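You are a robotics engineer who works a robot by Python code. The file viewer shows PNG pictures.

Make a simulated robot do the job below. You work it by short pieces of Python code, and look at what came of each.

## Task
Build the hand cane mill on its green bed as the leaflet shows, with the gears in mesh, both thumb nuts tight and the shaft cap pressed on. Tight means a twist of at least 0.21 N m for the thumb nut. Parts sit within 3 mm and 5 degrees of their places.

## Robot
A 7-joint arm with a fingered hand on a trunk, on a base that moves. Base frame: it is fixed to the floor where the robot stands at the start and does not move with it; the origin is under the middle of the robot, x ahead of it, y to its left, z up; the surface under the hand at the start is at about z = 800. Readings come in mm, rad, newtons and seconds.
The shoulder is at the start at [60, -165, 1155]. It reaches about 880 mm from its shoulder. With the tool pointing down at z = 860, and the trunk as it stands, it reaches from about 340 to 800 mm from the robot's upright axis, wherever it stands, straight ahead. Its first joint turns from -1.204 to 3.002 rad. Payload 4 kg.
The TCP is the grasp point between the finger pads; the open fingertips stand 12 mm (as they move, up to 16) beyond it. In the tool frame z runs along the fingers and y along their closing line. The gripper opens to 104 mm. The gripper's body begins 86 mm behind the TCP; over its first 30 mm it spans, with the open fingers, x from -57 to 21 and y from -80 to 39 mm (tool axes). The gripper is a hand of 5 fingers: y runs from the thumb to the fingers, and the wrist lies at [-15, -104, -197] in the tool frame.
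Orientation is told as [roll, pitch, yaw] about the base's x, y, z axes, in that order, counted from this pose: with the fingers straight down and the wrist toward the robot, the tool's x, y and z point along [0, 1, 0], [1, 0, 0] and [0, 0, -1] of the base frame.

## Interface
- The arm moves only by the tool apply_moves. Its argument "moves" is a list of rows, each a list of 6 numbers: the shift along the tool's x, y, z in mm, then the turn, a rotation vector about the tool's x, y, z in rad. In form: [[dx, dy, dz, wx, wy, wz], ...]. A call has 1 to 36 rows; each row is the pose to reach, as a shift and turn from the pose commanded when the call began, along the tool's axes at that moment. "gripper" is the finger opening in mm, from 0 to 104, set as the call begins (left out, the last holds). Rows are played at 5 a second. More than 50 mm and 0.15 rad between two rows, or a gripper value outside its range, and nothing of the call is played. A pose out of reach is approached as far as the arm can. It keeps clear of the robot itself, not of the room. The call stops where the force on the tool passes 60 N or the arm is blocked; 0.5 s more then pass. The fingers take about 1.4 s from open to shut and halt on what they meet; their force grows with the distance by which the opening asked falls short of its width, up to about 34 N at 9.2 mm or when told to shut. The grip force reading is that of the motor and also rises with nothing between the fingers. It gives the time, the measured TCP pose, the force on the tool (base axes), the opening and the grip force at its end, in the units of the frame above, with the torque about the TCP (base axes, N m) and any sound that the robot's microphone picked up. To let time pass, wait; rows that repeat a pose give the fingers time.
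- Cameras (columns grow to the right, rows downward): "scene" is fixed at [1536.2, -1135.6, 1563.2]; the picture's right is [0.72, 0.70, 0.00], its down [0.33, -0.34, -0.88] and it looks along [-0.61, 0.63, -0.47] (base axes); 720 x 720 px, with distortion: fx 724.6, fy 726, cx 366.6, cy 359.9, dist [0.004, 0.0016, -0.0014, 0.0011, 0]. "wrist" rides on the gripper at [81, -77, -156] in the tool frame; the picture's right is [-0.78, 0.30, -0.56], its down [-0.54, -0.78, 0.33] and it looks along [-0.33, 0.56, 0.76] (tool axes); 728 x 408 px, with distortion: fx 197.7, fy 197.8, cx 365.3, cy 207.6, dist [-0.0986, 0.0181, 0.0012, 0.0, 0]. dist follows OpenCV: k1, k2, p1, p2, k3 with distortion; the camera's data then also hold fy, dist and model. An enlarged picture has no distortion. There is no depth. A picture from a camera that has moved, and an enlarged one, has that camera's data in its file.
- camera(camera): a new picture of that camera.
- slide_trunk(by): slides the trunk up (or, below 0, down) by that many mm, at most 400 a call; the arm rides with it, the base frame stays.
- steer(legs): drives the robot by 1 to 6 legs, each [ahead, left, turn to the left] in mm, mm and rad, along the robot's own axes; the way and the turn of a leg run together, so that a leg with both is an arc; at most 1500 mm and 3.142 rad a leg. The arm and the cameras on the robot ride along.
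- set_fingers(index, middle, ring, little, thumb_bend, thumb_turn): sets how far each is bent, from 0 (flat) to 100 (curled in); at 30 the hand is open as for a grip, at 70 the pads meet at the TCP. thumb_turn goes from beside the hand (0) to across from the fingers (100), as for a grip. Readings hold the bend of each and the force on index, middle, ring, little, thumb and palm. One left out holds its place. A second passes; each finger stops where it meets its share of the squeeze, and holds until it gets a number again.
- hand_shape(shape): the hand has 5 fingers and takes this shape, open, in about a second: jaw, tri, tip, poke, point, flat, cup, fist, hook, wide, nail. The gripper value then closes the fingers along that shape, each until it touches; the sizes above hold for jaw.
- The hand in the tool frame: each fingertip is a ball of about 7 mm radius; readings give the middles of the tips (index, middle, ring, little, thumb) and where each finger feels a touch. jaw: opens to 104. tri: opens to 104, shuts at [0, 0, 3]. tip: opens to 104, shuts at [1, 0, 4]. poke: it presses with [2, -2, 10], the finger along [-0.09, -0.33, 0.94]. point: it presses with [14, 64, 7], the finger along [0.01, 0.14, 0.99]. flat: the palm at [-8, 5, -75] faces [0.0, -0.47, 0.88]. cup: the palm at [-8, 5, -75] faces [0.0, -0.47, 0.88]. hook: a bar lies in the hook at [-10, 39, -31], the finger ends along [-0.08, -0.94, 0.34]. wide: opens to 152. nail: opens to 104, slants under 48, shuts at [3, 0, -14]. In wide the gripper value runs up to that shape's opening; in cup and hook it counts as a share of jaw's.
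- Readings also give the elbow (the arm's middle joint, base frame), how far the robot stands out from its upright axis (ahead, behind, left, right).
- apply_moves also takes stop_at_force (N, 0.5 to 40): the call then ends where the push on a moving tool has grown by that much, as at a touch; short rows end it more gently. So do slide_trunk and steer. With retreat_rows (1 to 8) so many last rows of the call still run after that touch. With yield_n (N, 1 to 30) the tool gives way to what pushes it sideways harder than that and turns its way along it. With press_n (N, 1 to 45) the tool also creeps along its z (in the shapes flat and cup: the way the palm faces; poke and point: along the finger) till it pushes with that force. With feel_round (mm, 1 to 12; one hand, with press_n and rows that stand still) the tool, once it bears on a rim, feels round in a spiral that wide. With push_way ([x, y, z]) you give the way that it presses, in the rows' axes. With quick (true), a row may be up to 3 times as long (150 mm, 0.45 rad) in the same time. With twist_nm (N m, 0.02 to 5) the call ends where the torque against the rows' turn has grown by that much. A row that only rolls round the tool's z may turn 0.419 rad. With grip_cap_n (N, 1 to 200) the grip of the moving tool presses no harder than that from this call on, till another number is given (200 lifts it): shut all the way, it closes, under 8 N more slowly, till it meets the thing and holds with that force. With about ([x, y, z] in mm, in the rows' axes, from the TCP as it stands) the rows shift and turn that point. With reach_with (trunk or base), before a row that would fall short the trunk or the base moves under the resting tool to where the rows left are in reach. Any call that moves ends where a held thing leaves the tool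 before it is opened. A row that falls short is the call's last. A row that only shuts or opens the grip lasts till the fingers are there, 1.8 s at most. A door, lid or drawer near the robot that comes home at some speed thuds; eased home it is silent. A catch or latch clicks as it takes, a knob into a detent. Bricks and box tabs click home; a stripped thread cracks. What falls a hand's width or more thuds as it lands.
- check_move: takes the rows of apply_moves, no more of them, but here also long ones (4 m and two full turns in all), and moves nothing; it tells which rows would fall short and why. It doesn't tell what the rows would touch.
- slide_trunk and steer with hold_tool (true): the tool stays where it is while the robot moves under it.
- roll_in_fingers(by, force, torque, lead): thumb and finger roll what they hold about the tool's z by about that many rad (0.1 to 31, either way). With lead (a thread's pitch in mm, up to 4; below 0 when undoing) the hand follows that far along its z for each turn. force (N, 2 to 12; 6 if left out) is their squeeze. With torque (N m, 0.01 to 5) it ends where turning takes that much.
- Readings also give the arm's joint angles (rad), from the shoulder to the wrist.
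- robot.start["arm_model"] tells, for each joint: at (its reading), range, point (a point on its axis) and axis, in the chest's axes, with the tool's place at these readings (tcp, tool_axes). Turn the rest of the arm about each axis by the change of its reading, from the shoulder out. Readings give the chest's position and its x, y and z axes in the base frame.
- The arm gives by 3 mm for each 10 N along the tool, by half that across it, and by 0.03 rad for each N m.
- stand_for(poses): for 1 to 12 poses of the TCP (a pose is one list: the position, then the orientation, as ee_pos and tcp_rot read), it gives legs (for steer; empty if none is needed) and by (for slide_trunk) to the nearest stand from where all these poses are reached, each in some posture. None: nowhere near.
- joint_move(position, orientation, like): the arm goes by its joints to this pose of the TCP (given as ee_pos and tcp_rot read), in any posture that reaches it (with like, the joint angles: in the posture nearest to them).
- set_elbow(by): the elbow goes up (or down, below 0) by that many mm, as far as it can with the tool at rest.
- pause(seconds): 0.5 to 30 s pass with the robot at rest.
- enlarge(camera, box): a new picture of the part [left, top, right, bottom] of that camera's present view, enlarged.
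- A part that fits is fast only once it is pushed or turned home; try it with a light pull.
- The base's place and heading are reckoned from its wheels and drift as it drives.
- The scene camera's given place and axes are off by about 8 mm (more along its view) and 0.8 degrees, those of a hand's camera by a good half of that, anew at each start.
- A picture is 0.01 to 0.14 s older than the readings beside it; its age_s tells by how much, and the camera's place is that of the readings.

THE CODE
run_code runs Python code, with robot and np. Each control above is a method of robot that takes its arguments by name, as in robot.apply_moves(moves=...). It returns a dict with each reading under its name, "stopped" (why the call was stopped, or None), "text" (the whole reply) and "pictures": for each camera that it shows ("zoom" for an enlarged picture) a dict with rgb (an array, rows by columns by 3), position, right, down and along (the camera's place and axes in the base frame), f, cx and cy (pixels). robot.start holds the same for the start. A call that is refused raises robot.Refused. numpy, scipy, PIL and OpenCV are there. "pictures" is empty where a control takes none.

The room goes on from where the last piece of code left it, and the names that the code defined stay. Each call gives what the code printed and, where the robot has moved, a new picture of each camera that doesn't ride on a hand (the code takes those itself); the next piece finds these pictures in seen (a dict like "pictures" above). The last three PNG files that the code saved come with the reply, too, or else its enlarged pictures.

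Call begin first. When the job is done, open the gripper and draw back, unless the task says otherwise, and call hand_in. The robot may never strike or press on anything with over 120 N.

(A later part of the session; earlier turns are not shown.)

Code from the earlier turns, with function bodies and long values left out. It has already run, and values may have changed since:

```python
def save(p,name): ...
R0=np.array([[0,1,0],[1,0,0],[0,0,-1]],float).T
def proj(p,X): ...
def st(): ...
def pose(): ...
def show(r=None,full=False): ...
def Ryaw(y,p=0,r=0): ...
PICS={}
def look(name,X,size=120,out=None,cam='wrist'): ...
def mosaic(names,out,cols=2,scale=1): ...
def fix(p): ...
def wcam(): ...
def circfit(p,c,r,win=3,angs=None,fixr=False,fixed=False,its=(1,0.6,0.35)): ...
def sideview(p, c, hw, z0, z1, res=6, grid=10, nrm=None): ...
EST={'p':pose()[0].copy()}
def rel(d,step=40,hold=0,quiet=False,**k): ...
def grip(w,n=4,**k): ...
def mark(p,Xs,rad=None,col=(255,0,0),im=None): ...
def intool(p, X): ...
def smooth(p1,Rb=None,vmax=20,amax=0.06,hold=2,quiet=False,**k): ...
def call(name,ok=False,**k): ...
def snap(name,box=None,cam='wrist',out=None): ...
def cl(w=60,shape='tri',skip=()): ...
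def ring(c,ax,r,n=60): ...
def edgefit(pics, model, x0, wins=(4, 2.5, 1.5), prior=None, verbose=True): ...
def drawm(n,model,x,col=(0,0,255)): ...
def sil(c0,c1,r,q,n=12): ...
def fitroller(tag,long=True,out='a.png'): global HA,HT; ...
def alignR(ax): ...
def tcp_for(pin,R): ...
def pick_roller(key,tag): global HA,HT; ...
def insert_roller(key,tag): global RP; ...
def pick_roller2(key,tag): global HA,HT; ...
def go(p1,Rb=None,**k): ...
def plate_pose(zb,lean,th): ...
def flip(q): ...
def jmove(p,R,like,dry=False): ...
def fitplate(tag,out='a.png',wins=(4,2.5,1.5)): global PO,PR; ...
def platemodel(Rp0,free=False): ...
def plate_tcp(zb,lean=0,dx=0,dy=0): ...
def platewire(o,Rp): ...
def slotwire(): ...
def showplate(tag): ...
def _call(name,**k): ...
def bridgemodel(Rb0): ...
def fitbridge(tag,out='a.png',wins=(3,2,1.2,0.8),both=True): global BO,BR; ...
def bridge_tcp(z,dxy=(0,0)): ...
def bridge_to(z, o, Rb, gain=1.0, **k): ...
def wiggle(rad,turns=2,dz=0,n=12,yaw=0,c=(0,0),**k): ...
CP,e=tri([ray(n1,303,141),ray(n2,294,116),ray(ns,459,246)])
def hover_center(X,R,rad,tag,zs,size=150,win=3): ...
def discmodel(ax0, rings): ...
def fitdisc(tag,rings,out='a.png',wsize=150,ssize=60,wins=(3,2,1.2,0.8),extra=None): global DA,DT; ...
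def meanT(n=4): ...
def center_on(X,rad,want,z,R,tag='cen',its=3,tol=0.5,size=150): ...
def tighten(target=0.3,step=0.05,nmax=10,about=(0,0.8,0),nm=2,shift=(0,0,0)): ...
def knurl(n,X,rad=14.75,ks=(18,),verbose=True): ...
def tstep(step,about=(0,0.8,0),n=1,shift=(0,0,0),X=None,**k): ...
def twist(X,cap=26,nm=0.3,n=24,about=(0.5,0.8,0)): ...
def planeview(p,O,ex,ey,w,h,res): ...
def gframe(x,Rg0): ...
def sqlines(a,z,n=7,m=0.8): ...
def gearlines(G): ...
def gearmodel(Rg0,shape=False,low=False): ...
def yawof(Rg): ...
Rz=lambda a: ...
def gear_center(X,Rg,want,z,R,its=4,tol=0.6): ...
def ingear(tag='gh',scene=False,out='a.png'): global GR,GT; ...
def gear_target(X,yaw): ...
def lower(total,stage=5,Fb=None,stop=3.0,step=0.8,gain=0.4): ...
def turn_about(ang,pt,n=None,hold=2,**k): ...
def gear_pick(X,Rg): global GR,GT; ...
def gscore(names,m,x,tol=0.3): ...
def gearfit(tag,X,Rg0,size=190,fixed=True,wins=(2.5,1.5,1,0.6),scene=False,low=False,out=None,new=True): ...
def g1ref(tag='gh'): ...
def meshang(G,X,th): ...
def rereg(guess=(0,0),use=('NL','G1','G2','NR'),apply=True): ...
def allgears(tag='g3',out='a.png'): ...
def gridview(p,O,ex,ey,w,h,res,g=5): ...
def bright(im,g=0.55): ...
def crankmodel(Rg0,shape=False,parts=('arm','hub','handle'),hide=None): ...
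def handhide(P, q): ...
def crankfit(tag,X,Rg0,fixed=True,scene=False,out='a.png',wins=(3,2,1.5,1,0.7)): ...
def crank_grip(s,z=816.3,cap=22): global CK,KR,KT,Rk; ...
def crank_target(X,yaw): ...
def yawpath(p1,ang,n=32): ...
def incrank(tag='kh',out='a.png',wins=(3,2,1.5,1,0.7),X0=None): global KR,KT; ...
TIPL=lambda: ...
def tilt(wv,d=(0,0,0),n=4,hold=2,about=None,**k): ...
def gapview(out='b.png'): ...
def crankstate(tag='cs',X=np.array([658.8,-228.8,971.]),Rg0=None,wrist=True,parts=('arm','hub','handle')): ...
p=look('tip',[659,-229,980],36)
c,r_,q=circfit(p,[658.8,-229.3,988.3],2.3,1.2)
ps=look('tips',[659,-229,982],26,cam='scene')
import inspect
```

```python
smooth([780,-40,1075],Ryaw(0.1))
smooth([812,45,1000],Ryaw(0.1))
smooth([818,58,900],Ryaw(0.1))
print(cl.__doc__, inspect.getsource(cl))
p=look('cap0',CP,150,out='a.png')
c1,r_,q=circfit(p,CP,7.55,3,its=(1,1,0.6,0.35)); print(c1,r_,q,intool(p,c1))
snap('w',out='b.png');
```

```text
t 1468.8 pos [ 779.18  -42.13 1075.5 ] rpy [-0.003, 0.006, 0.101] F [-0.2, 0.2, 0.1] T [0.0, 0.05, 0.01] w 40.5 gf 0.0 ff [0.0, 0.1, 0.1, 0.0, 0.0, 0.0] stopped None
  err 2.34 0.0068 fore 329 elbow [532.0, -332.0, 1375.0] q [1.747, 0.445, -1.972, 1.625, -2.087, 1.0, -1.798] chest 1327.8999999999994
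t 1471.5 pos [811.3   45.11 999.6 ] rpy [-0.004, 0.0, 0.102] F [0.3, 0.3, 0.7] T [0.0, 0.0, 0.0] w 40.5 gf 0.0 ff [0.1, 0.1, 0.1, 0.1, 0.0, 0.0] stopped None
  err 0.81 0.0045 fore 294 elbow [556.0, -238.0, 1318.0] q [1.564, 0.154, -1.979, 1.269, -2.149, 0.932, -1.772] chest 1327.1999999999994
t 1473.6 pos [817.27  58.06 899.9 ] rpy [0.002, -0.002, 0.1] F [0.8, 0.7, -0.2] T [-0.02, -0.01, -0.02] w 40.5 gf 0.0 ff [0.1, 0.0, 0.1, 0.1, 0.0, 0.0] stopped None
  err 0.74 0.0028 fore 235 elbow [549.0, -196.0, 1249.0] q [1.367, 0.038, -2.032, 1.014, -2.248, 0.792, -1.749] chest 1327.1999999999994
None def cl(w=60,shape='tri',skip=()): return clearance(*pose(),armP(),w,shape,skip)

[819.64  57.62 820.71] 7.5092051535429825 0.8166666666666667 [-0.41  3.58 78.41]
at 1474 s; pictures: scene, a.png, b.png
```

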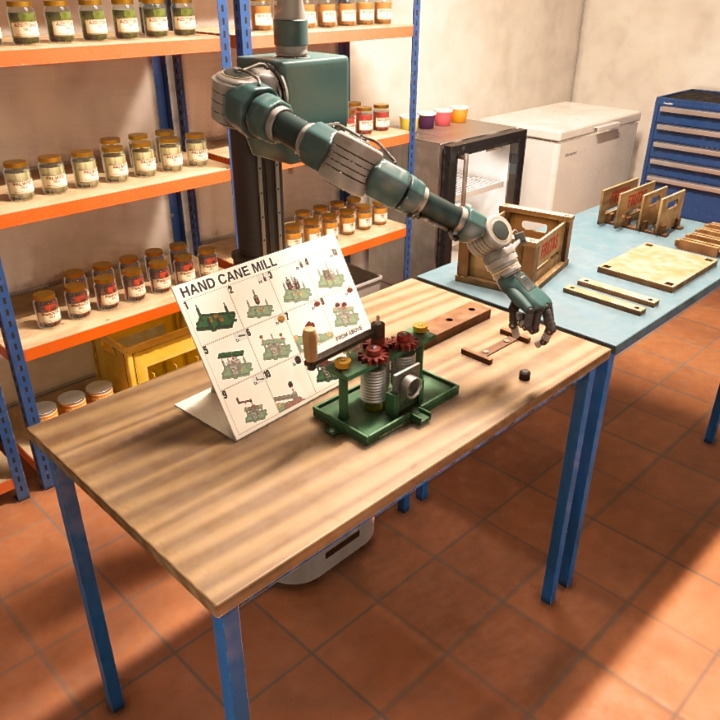

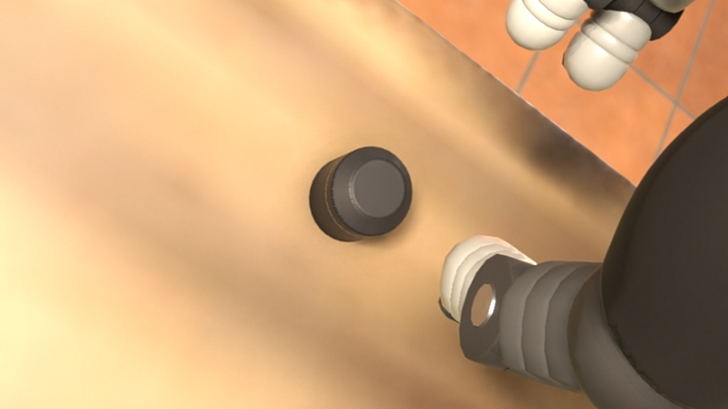

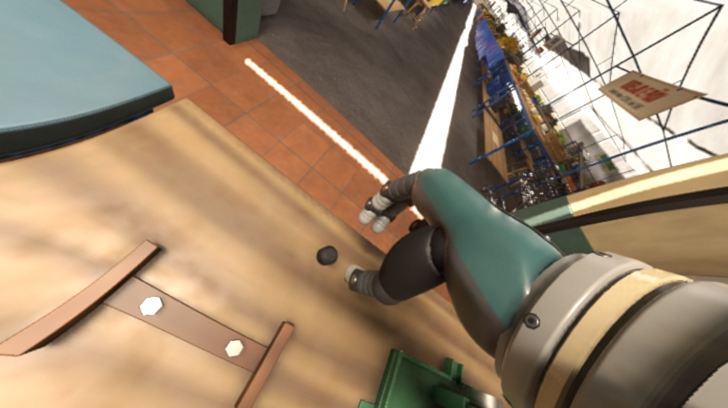

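```python
grip(46,3)
CPn=np.array([819.6,57.6,820.7])
c,t=hover_center(CPn,Ryaw(0.1),7.55,'caph',[870,845],size=130,win=2.5)
show()
c,t=center_on(c,7.55,(0,0.8),836,Ryaw(0.1),tag='capc',its=3,size=130)
show()
p=PICS['capc']; save(p,'a.png')
look('caps',c,70,out='b.png',cam='scene');
```

```text
t 1474.6 pos [817.48  57.97 900.2 ] rpy [0.002, -0.002, 0.1] F [0.1, 0.2, 0.5] T [0.0, 0.02, 0.0] w 45.5 gf 0.0 ff [0.0, 0.0, 0.0, 0.1, 0.0, 0.1] stopped None
  tips [[9.1, 29.8, 3.8], [-8.4, 30.2, 3.8], [-25.6, -6.5, -55.6], [-35.2, -8.2, -60.2], [0.8, -30.7, 2.4]]
[819.18  58.27 820.7 ] 7.47 0.88 tool [ 0.2   0.57 47.37]
[819.46  57.87 820.7 ] 7.54 0.78 tool [-0.1   0.74 25.23]
t 1477.9 pos [820.18  58.04 846.5 ] rpy [0.002, -0.002, 0.1] F [-0.5, 0.7, 0.3] T [0.0, -0.01, 0.01] w 45.5 gf 0.0 ff [0.1, 0.1, 0.0, 0.0, 0.0, 0.0] stopped None
[820.28  57.02 820.7 ] 8.24 0.53 tool [-1.02  1.48 25.23] d [  0.78  -0.95 -10.5 ]
[819.39  57.61 820.7 ] 8.14 0.49 tool [ 0.89  1.46 12.7 ] d [0.57 0.96 2.8 ]
bad fit
t 1480.3 pos [819.09  57.51 833.2 ] rpy [-0.002, 0.005, 0.104] F [-0.3, -0.7, -0.2] T [0.01, 0.0, 0.0] w 45.5 gf 0.0 ff [0.0, 0.0, 0.0, 0.0, 0.0, 0.0] stopped None
at 1480 s; pictures: scene, a.png, b.png
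```

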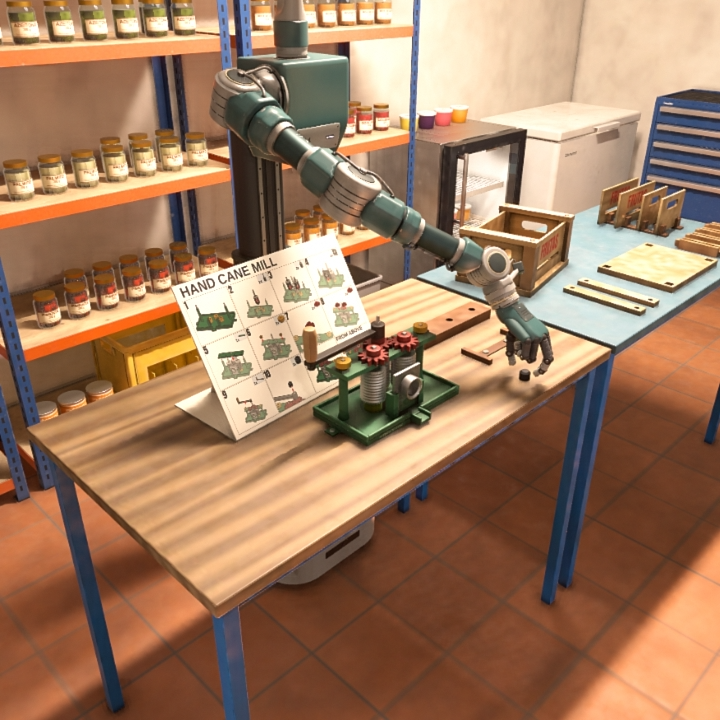

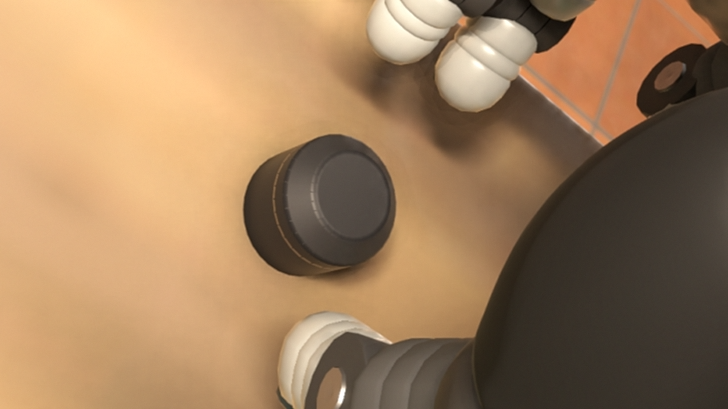

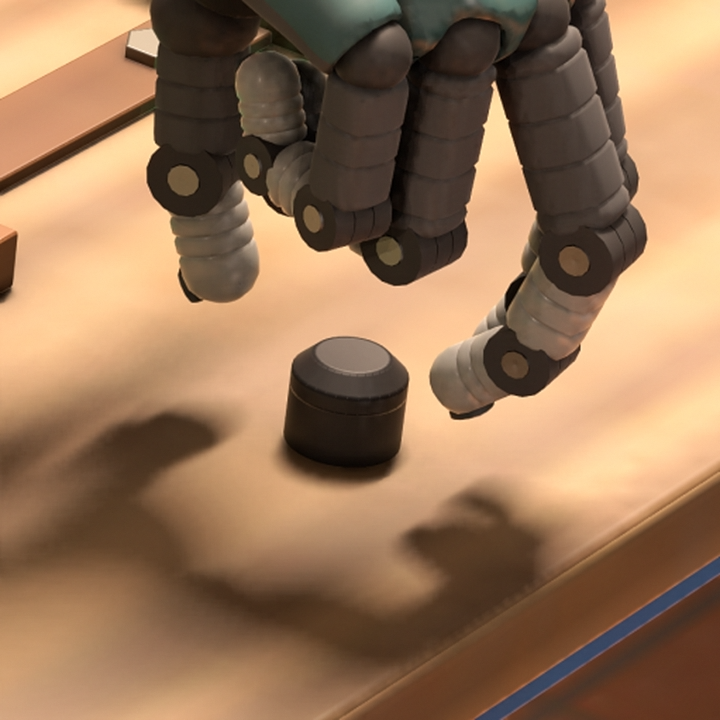

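```python
CAPR=[(0,7.6,'t'),(4.4,12,'t'),(20.3,12,'b')]
pp,RR=pose(); DT=RR.T@(np.array([819.4,57.9,820.7])-pp); DA=RR.T@np.array([0,0,1.])
top,ax=fitdisc('capf',CAPR,wsize=110,ssize=50,wins=(2,1.2,0.8))
print(intool(PICS['capf'],top))
```

```text
fit [818.51  58.23 821.12  -0.65  -1.23] n 236 inl 0.79
top [818.51  58.23 821.12] axis [0.007, 0.012, 1.0] | in hand [ 0.8  -0.44 12.08] [0.01, 0.003, -1.0]
[ 1.59  0.65 12.28]
at 1480 s; pictures: a.png
```

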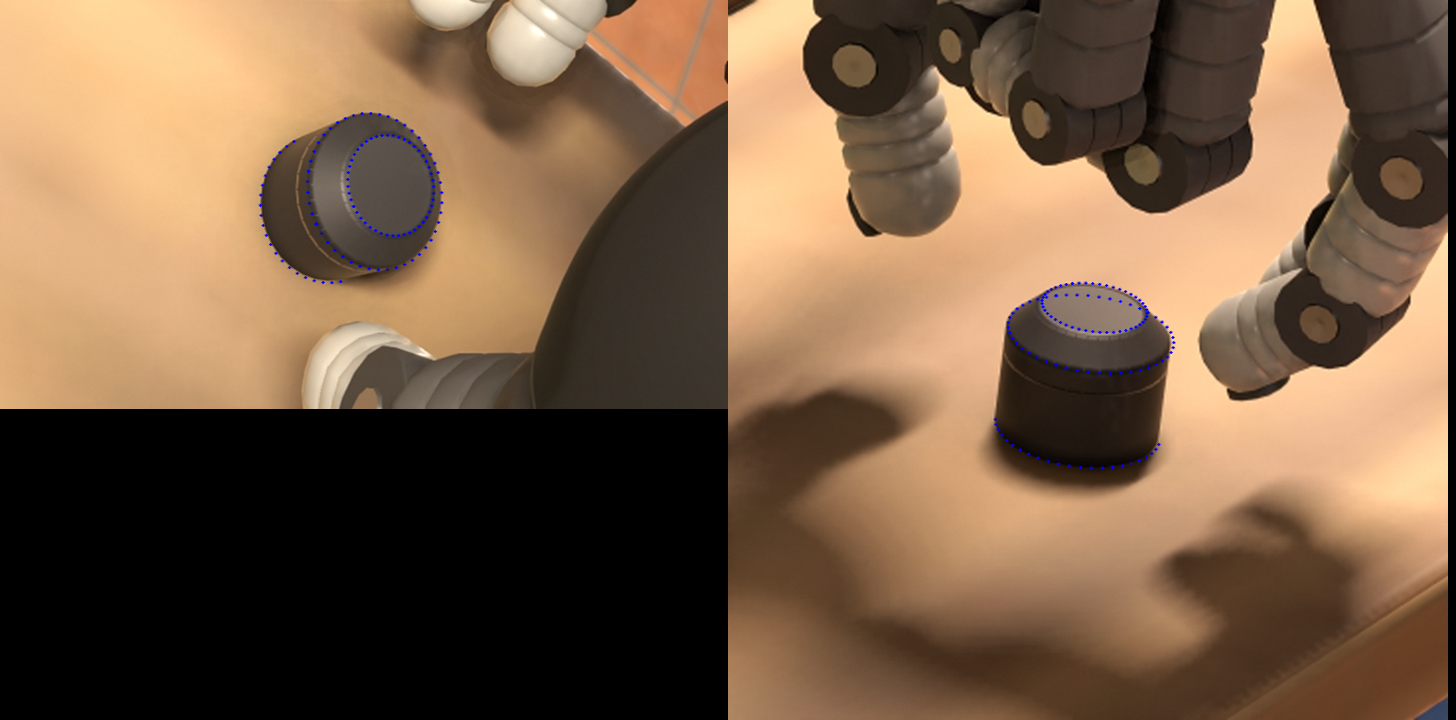

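```python
EST['p']=pose()[0].copy()
r=go([818.9,58.5,815],Ryaw(0.1),step=3,stop_at_force=3)
pp,RR=pose(); DT=RR.T@(top-pp)
top,ax=fitdisc('capf',CAPR,wsize=110,ssize=50,wins=(2,1.2,0.8))
print(intool(PICS['capf'],top))
```

```text
t 1482.3 pos [819.58  57.72 816.8 ] rpy [0.005, 0.0, 0.096] F [0.4, -0.4, -0.4] T [-0.03, -0.01, 0.02] w 45.5 gf 0.0 ff [0.0, 0.0, 0.1, 0.1, 0.0, 0.0] stopped None
  err 2.08 0.0063 fore 144 elbow [511.0, -169.0, 1159.0] q [1.066, -0.044, -1.714, 0.688, -2.494, 0.728, -1.965] chest 1326.7999999999993
fit [818.58  58.39 821.25   2.17  -1.97] n 218 inl 0.74
top [818.58  58.39 821.25] axis [-0.019, 0.024, 1.0] | in hand [ 0.78 -0.93 -4.45] [0.031, -0.017, -0.999]
[ 1.1   0.04 -4.48]
at 1482 s; pictures: scene, a.png
```

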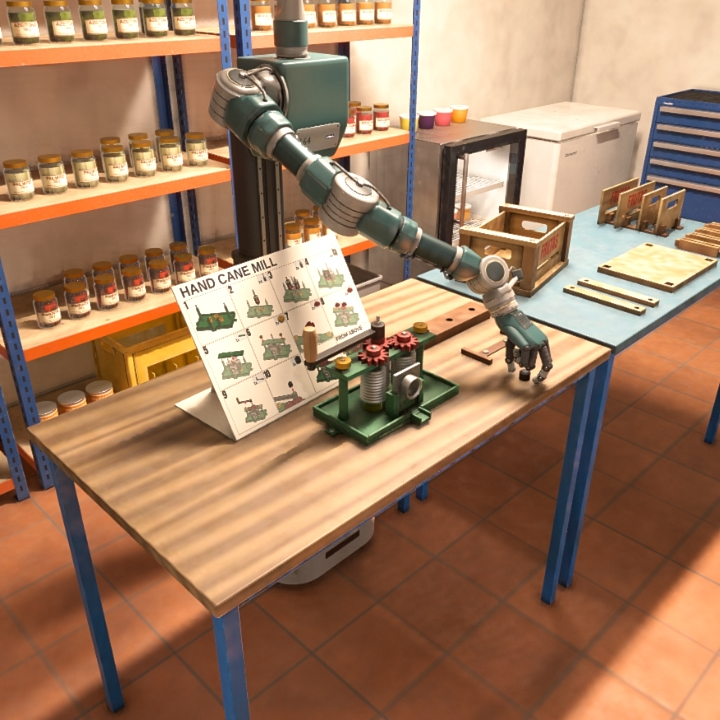

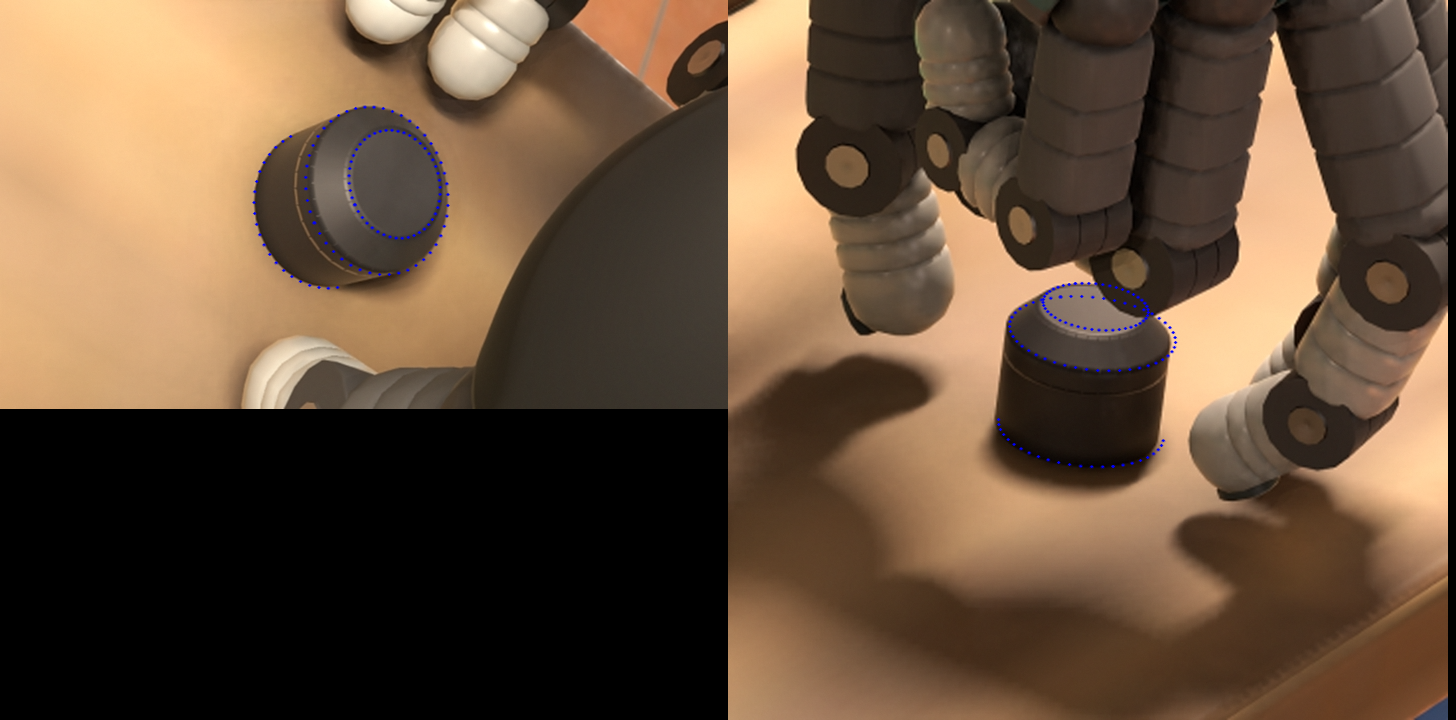

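```python
r=rel([-0.5,0.6,-1.8],step=0.7,hold=2,stop_at_force=3)
pp,RR=pose(); DT=RR.T@(top-pp)
top,ax=fitdisc('capf',CAPR,wsize=110,ssize=50,wins=(2,1.2,0.8))
print(intool(PICS['capf'],top))
```

```text
t 1483.5 pos [819.1   57.11 815.  ] rpy [0.005, 0.0, 0.096] F [0.0, 0.2, -0.7] T [-0.02, 0.01, -0.01] w 45.5 gf 0.0 ff [0.1, 0.0, 0.0, 0.1, 0.1, 0.1] stopped None
fit [818.77  57.41 821.71   0.85  -0.63] n 213 inl 0.79
top [818.77  57.41 821.71] axis [-0.028, 0.031, 0.999] | in hand [ 0.36 -0.3  -6.71] [0.038, -0.025, -0.999]
[ 0.08  0.72 -6.51]
at 1484 s; pictures: scene, a.png
```

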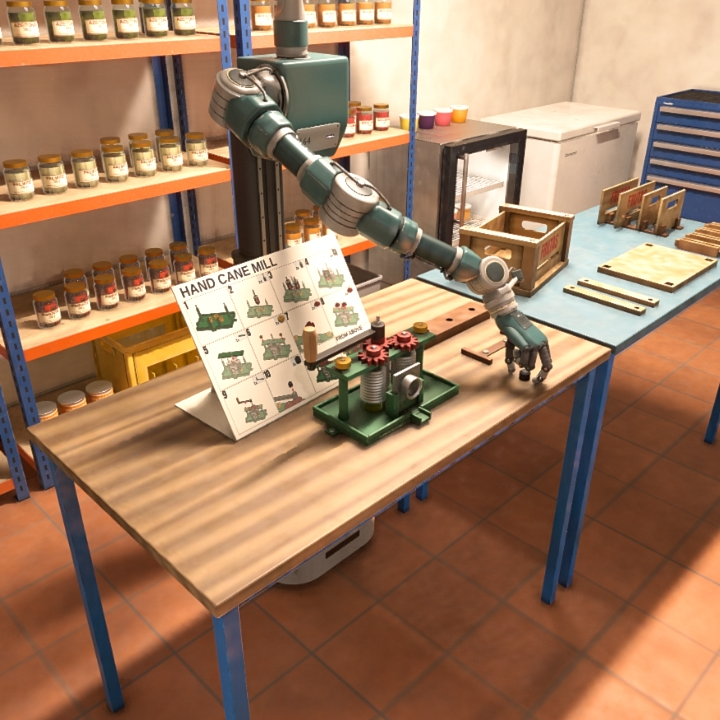

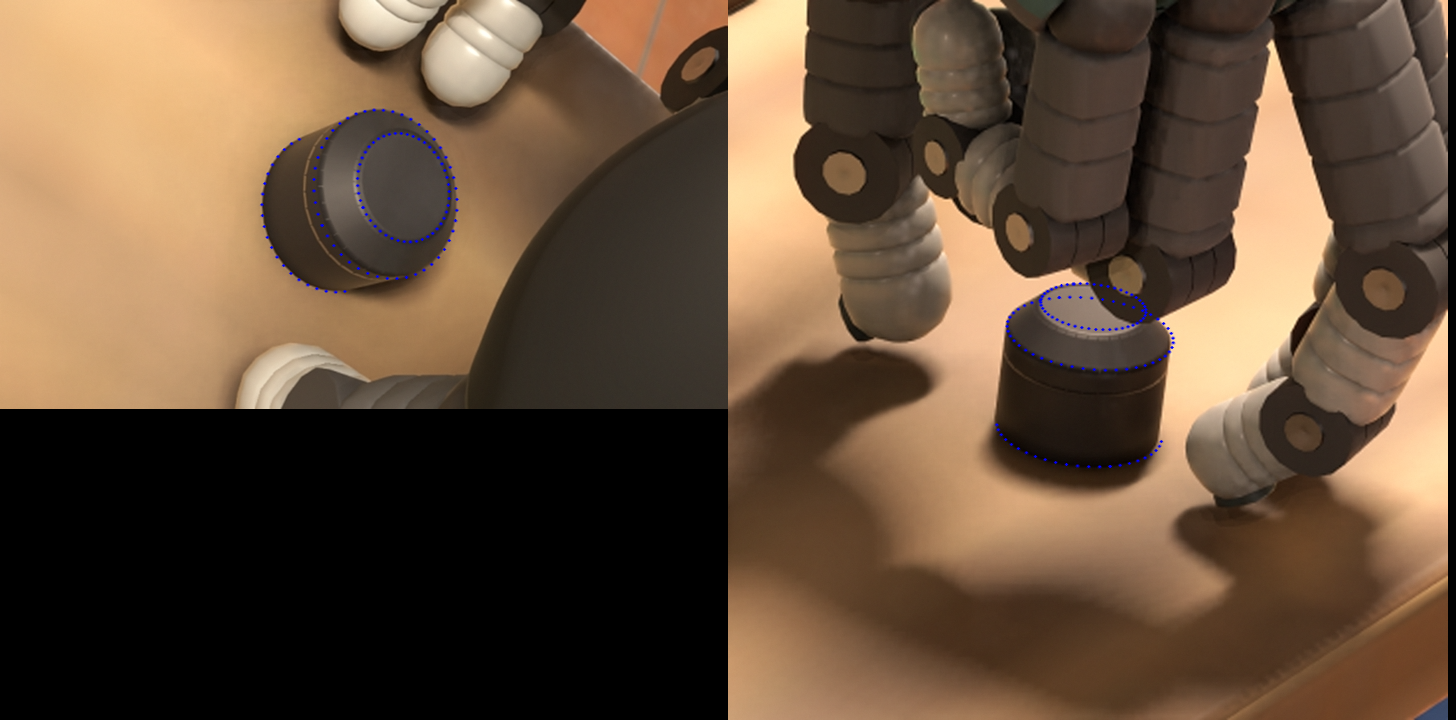

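```python
grip(32,3)
r=grip(0,8,grip_cap_n=12)
print(r['text'])
top,ax=fitdisc('capg',CAPR,wsize=110,ssize=50,wins=(2,1.2,0.8))
print(intool(PICS['capg'],top))
```

```text
t 1485.0 pos [819.3   57.01 815.1 ] rpy [0.005, 0.0, 0.096] F [-0.4, 0.2, -0.2] T [0.01, -0.03, -0.01] w 30.4 gf 0.1 ff [0.0, 0.0, 0.1, 0.1, 0.0, 0.1] stopped None
  tips [[9.4, 23.4, 3.7], [-9.5, 23.5, 4.2], [-25.6, -6.5, -55.6], [-35.7, -8.0, -62.0], [-0.1, -24.2, 2.7]]
t 1487.3 pos [819.3   57.01 815.1 ] rpy [0.005, 0.0, 0.096] F [0.2, -0.6, 0.2] T [-0.01, 0.01, 0.0] w 13.5 gf 11.7 ff [5.2, 5.6, 0.0, 0.0, 10.7, 0.2] stopped None
  tips [[9.5, 12.9, 5.5], [-9.1, 15.9, 4.2], [-25.2, -5.0, -65.6], [-37.4, -5.6, -69.9], [0.2, -16.7, 3.1]]
t: 1487.3
ee_pos: [820.2, 37.4, 815.1]
tcp_rot: [0.005, 0.0, 0.071]
force: [0.2, -0.6, 0.2]
mean force: [-0.06, 0.22, 0.05]
ft_torque: [-0.01, 0.01, 0.0]
width: 13.5
gripper_force: 11.7
shape: tri
bend: [64.0, 63.0, 100.0, 100.0, 64.0, 100.0]
finger forces: [5.2, 5.6, 0.0, 0.0, 10.7, 0.2]
fingertips: [[9.5, 12.9, 5.5], [-9.1, 15.9, 4.2], [-25.2, -5.0, -65.6], [-37.4, -5.6, -69.9], [0.2, -16.7, 3.1]]
touch: [[5.7, 9.7, 4.2], [-8.2, 12.1, 3.0], -, -, [-1.6, -10.3, 3.0]]
joint angles: [1.063, -0.047, -1.716, 0.681, -2.496, 0.726, -1.962]
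elbow: [506.7, -178.8, 1157.6]
joints allow a turn about the tool's z of: [0.524, -0.349]
trunk travel left (down, up): [-821.0, 89.0]
robot x, y, heading: [153.0, -51.3, -0.001]
stands out: [724.0, 240.0, 240.0, 240.0]
chest position: [155.5, -50.6, 1326.8]
chest axes: [[1.0, -0.0012, -0.0032], [0.0012, 1.0, 0.0007], [0.0032, -0.0007, 1.0]]
fit [819.87  56.07 822.28  -2.75  -2.09] n 218 inl 0.75
top [819.87  56.07 822.28] axis [-0.0, 0.052, 0.999] | in hand [-0.96  0.48 -7.18] [0.056, 0.005, -0.998]
[-1.24  1.5  -6.98]
at 1487 s; pictures: scene, a.png
```

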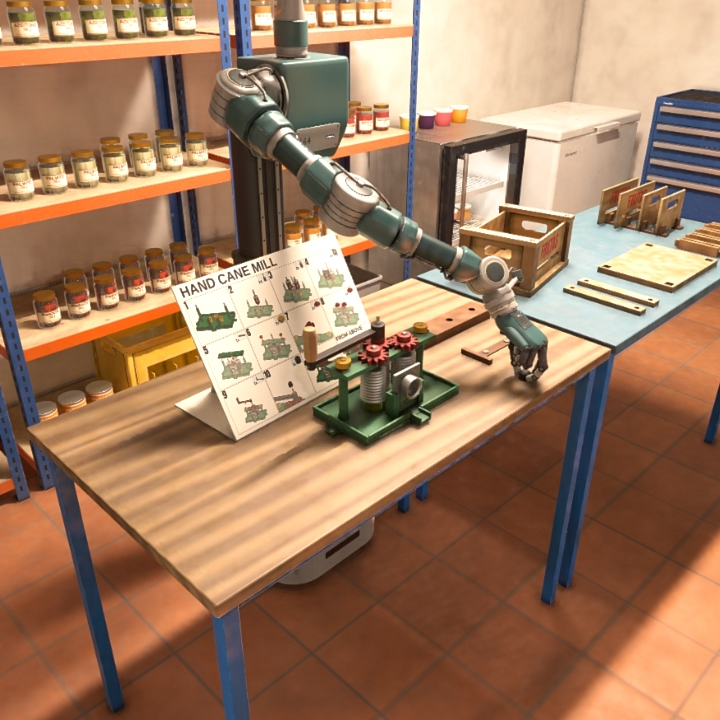

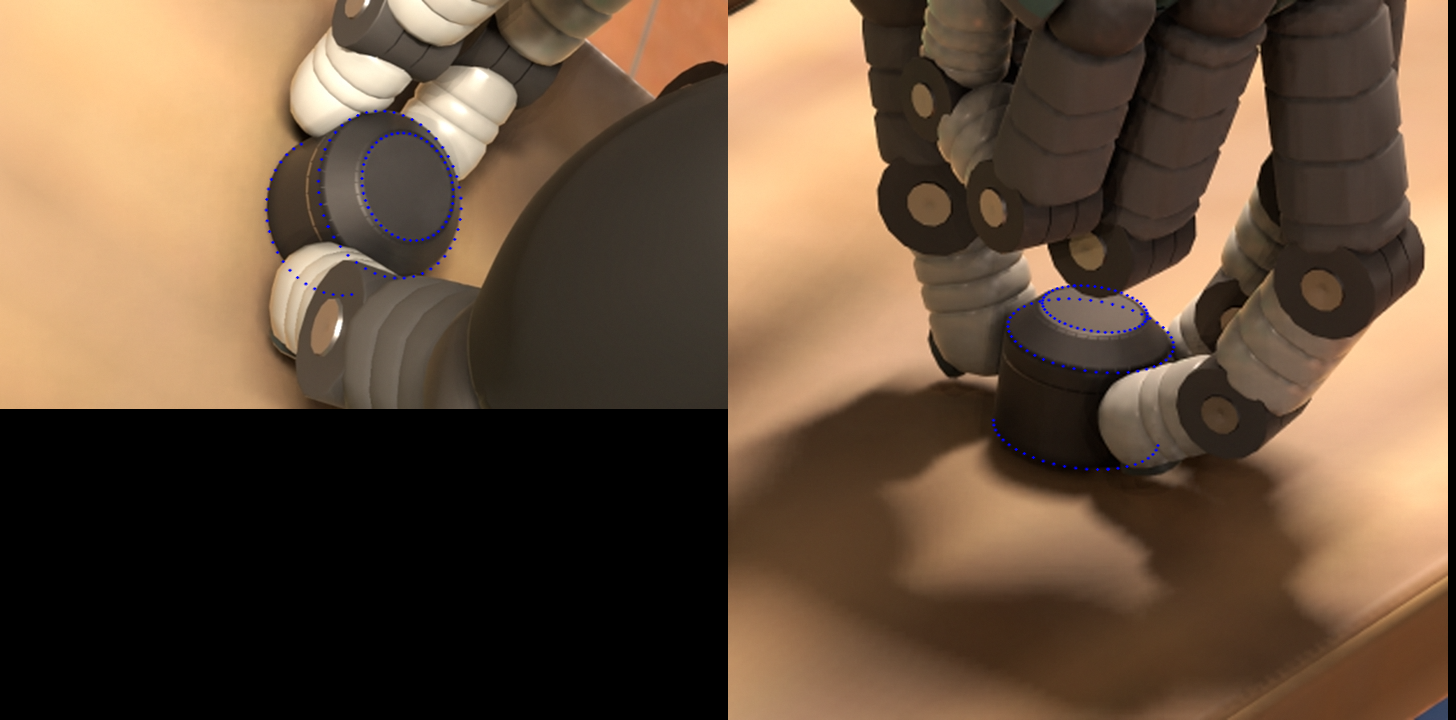

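```python
BOXC=None
q=fix(PICS['capg']); uv=proj(wcam(),top-[0,0,8])[0]; BOXC=[uv[0]-40,uv[1]-22.4,uv[0]+40,uv[1]+22.4]
pa=snap('cin0',BOXC)
rel([0,0,12],step=2,hold=1)
rel([0,0,40],step=8,hold=2)
pb=snap('cin1',BOXC)
print(st()['fingertips'] if 'fingertips' in st() else st().keys())
mosaic([pa['rgb'],pb['rgb']],'a.png')
pp,RR=pose(); look('cs',pp,50,out='b.png',cam='scene');
```

```text
t 1488.8 pos [817.85  58.88 827.  ] rpy [0.005, 0.0, 0.096] F [-0.4, -0.2, -0.2] T [-0.02, -0.01, -0.02] w 13.6 gf 11.3 ff [5.2, 5.8, 0.1, 0.0, 10.8, 0.0] stopped None
t 1490.3 pos [819.28  57.91 866.6 ] rpy [0.005, 0.0, 0.096] F [-0.3, 0.1, 0.3] T [0.01, -0.03, -0.01] w 13.6 gf 11.8 ff [5.2, 5.8, 0.1, 0.1, 10.8, 0.0] stopped None
[[9.5, 12.9, 5.5], [-9.1, 15.9, 4.2], [-25.2, -5.0, -65.6], [-37.1, -5.1, -69.7], [0.2, -16.7, 3.1]]
at 1490 s; pictures: scene, a.png, b.png
```

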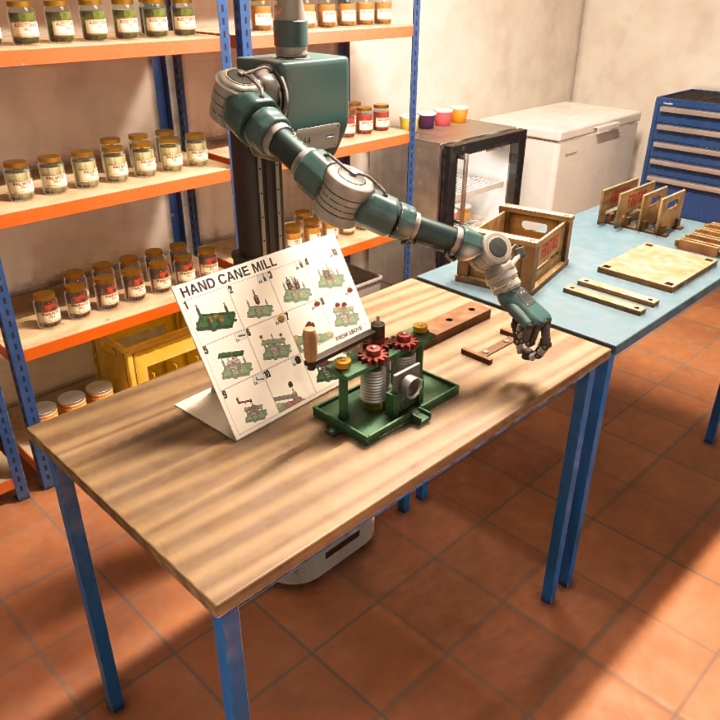

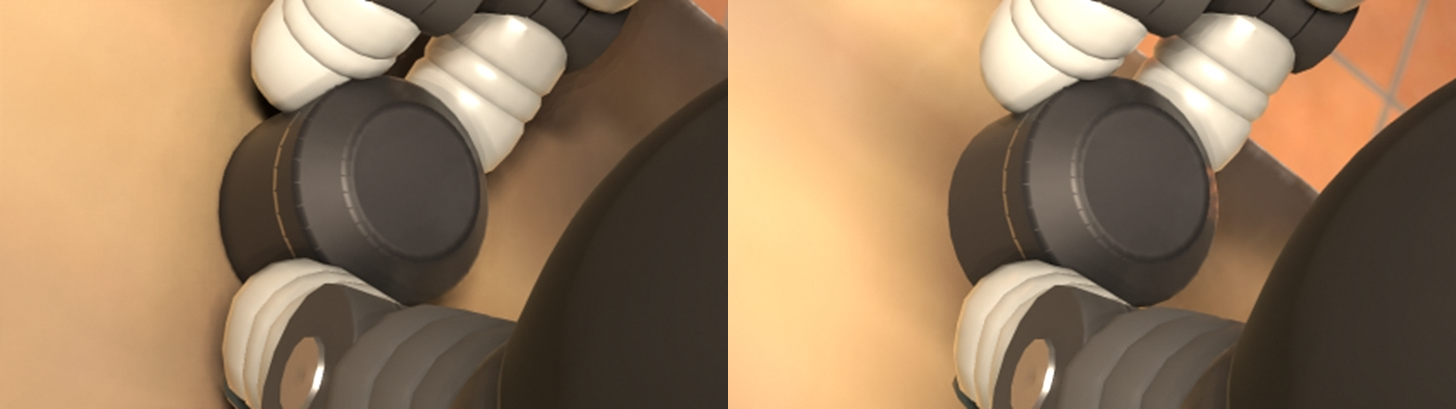

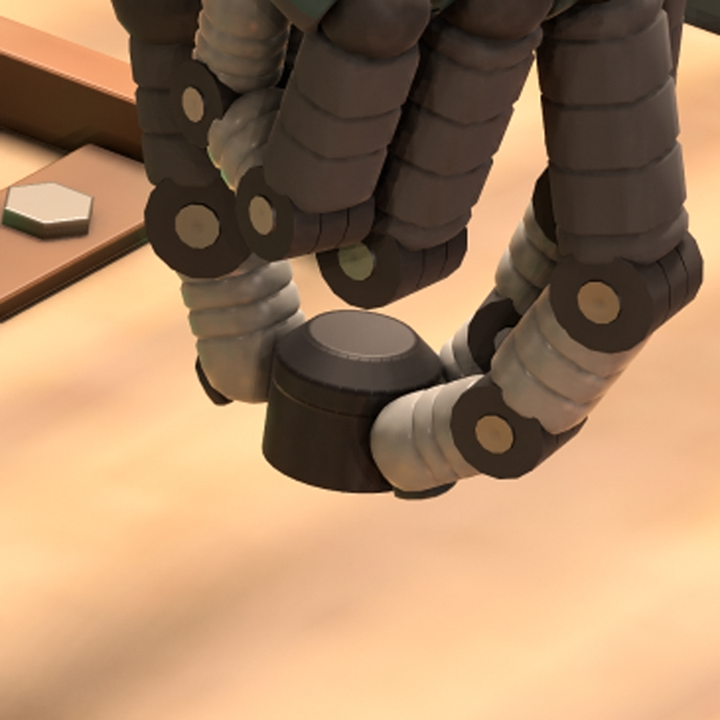

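```python
EST['p']=pose()[0].copy()
smooth([812,45,1000],Ryaw(0.1),vmax=14)
smooth([770,-60,1045],Ryaw(0.05),vmax=14)
smooth([659.5,-228,1045],R0,vmax=14)
print(cl(14))
pb=snap('cin2',BOXC)
pp,RR=pose()
look('hs',[659,-229,1005],80,cam='scene'); look('hw',[659,-229,1000],150)
mosaic([PICS['hs']['rgb'],PICS['hw']['rgb']],'a.png'); save(pb,'b.png')
```

```text
t 1494.7 pos [812.38  45.94 999.9 ] rpy [-0.006, 0.001, 0.105] F [0.4, -0.6, -0.3] T [0.01, 0.0, 0.02] w 15.4 gf 12.1 ff [5.9, 7.0, 0.0, 0.0, 11.3, 0.0] stopped None
  err 1.02 0.008 fore 234 elbow [547.0, -252.0, 1249.0] q [1.353, 0.202, -1.62, 1.267, -2.354, 1.119, -1.953] chest 1324.2999999999993
t 1498.0 pos [ 768.19  -58.41 1045.5 ] rpy [0.002, -0.001, 0.044] F [-0.1, 0.1, -1.0] T [-0.02, 0.02, 0.01] w 15.5 gf 11.6 ff [6.4, 7.0, 0.0, 0.0, 11.2, 0.0] stopped None
  err 2.46 0.0062 fore 241 elbow [518.0, -365.0, 1278.0] q [1.415, 0.543, -1.602, 1.679, -2.334, 1.229, -1.878] chest 1324.1999999999994
t 1503.1 pos [ 659.13 -228.21 1045.1 ] rpy [-0.002, 0.002, 0.004] F [0.7, 0.2, -0.5] T [0.04, 0.02, -0.02] w 14.7 gf 12.4 ff [5.9, 7.8, 0.1, 0.0, 11.4, 0.0] stopped None
  err 0.44 0.005 fore 214 elbow [379.0, -506.0, 1293.0] q [1.372, 1.134, -1.614, 2.161, -2.379, 1.162, -1.908] chest 1325.4999999999993
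{'rear': (44, 'hand'), 'crank': (62, 'hand'), 'L': (87, 'hand')}
at 1503 s; pictures: scene, a.png, b.png
```

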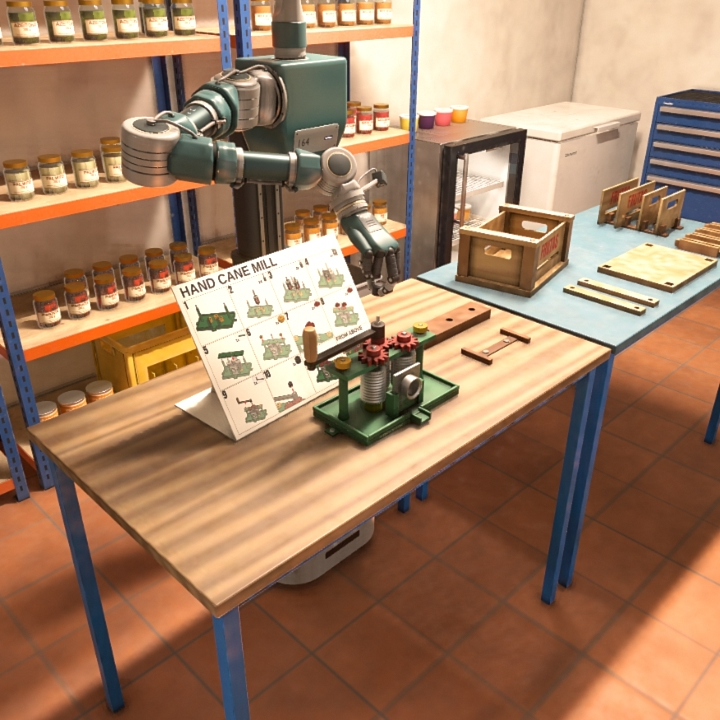

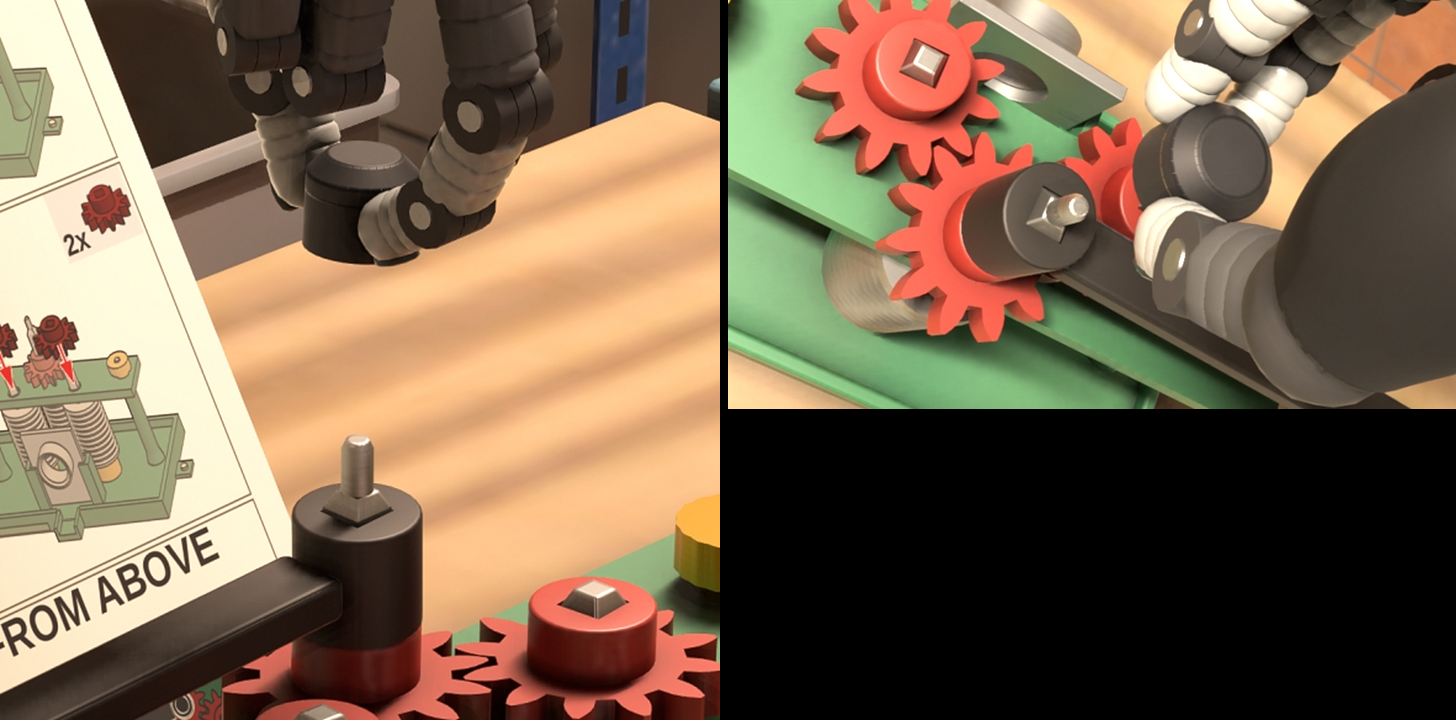

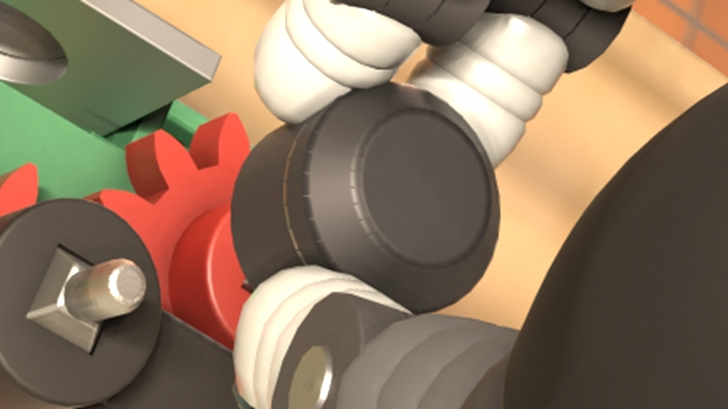

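```python
r=go([659.8,-228.2,1016],R0,step=5,stop_at_force=2.5)
print(st()['fingertips'])
TIP=np.array([659.1,-229.6,987.6])
def tipfit(tags,x0=None):
    x0=TIP if x0 is None else x0
    def m(x,q):
        ax=np.array([0,0,1.]); top=x[:3]; M=[]
        M.append((ring(top,ax,2.2,32),np.ones(32,bool)))
        v=q['position']-top; v[2]=0; v/=np.linalg.norm(v); e=np.cross(ax,v)
        for s_ in (-1,1):
            P=top+s_*3.4*e-np.linspace(2.0,10.5,20)[:,None]*ax; M.append((P,np.ones(20,bool)))
        return M
    x=edgefit(tags,m,np.array(x0,float),wins=(1.5,0.9,0.6),prior=[3,3,3])
    return x,m
top,ax=fitdisc('cp1',CAPR,wsize=100,ssize=50,wins=(2,1.2,0.8))
look('tp',TIP,70); look('tps',TIP,40,cam='scene')
x,m=tipfit(['tp','tps']); print(x)
mosaic([drawm(n,m,x) for n in ('tp','tps')],'b.png')
```

```text
t 1504.9 pos [ 658.5  -227.02 1014.6 ] rpy [-0.001, 0.004, -0.007] F [0.7, 0.4, -0.2] T [0.01, 0.04, -0.03] w 14.5 gf 11.9 ff [6.2, 6.9, 0.1, 0.0, 10.6, 0.0] stopped None
  err 2.25 0.008 fore 193 elbow [383.0, -503.0, 1279.0] q [1.311, 1.119, -1.637, 2.135, -2.459, 1.126, -1.864] chest 1325.4999999999993
[[8.6, 12.1, 4.0], [-8.5, 17.1, 2.9], [-25.3, -4.0, -64.6], [-37.1, -5.1, -69.7], [-1.3, -16.3, 3.2]]
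fit [ 658.37 -228.99 1022.66    2.07   -2.56] n 220 inl 0.76
top [ 658.37 -228.99 1022.66] axis [-0.012, 0.083, 0.996] | in hand [-1.97 -0.14 -8.06] [0.082, -0.016, -0.997]
fit [ 658.63 -229.35  987.08] n 126 inl 0.98
[ 658.63 -229.35  987.08]
at 1505 s; pictures: scene, a.png, b.png
```

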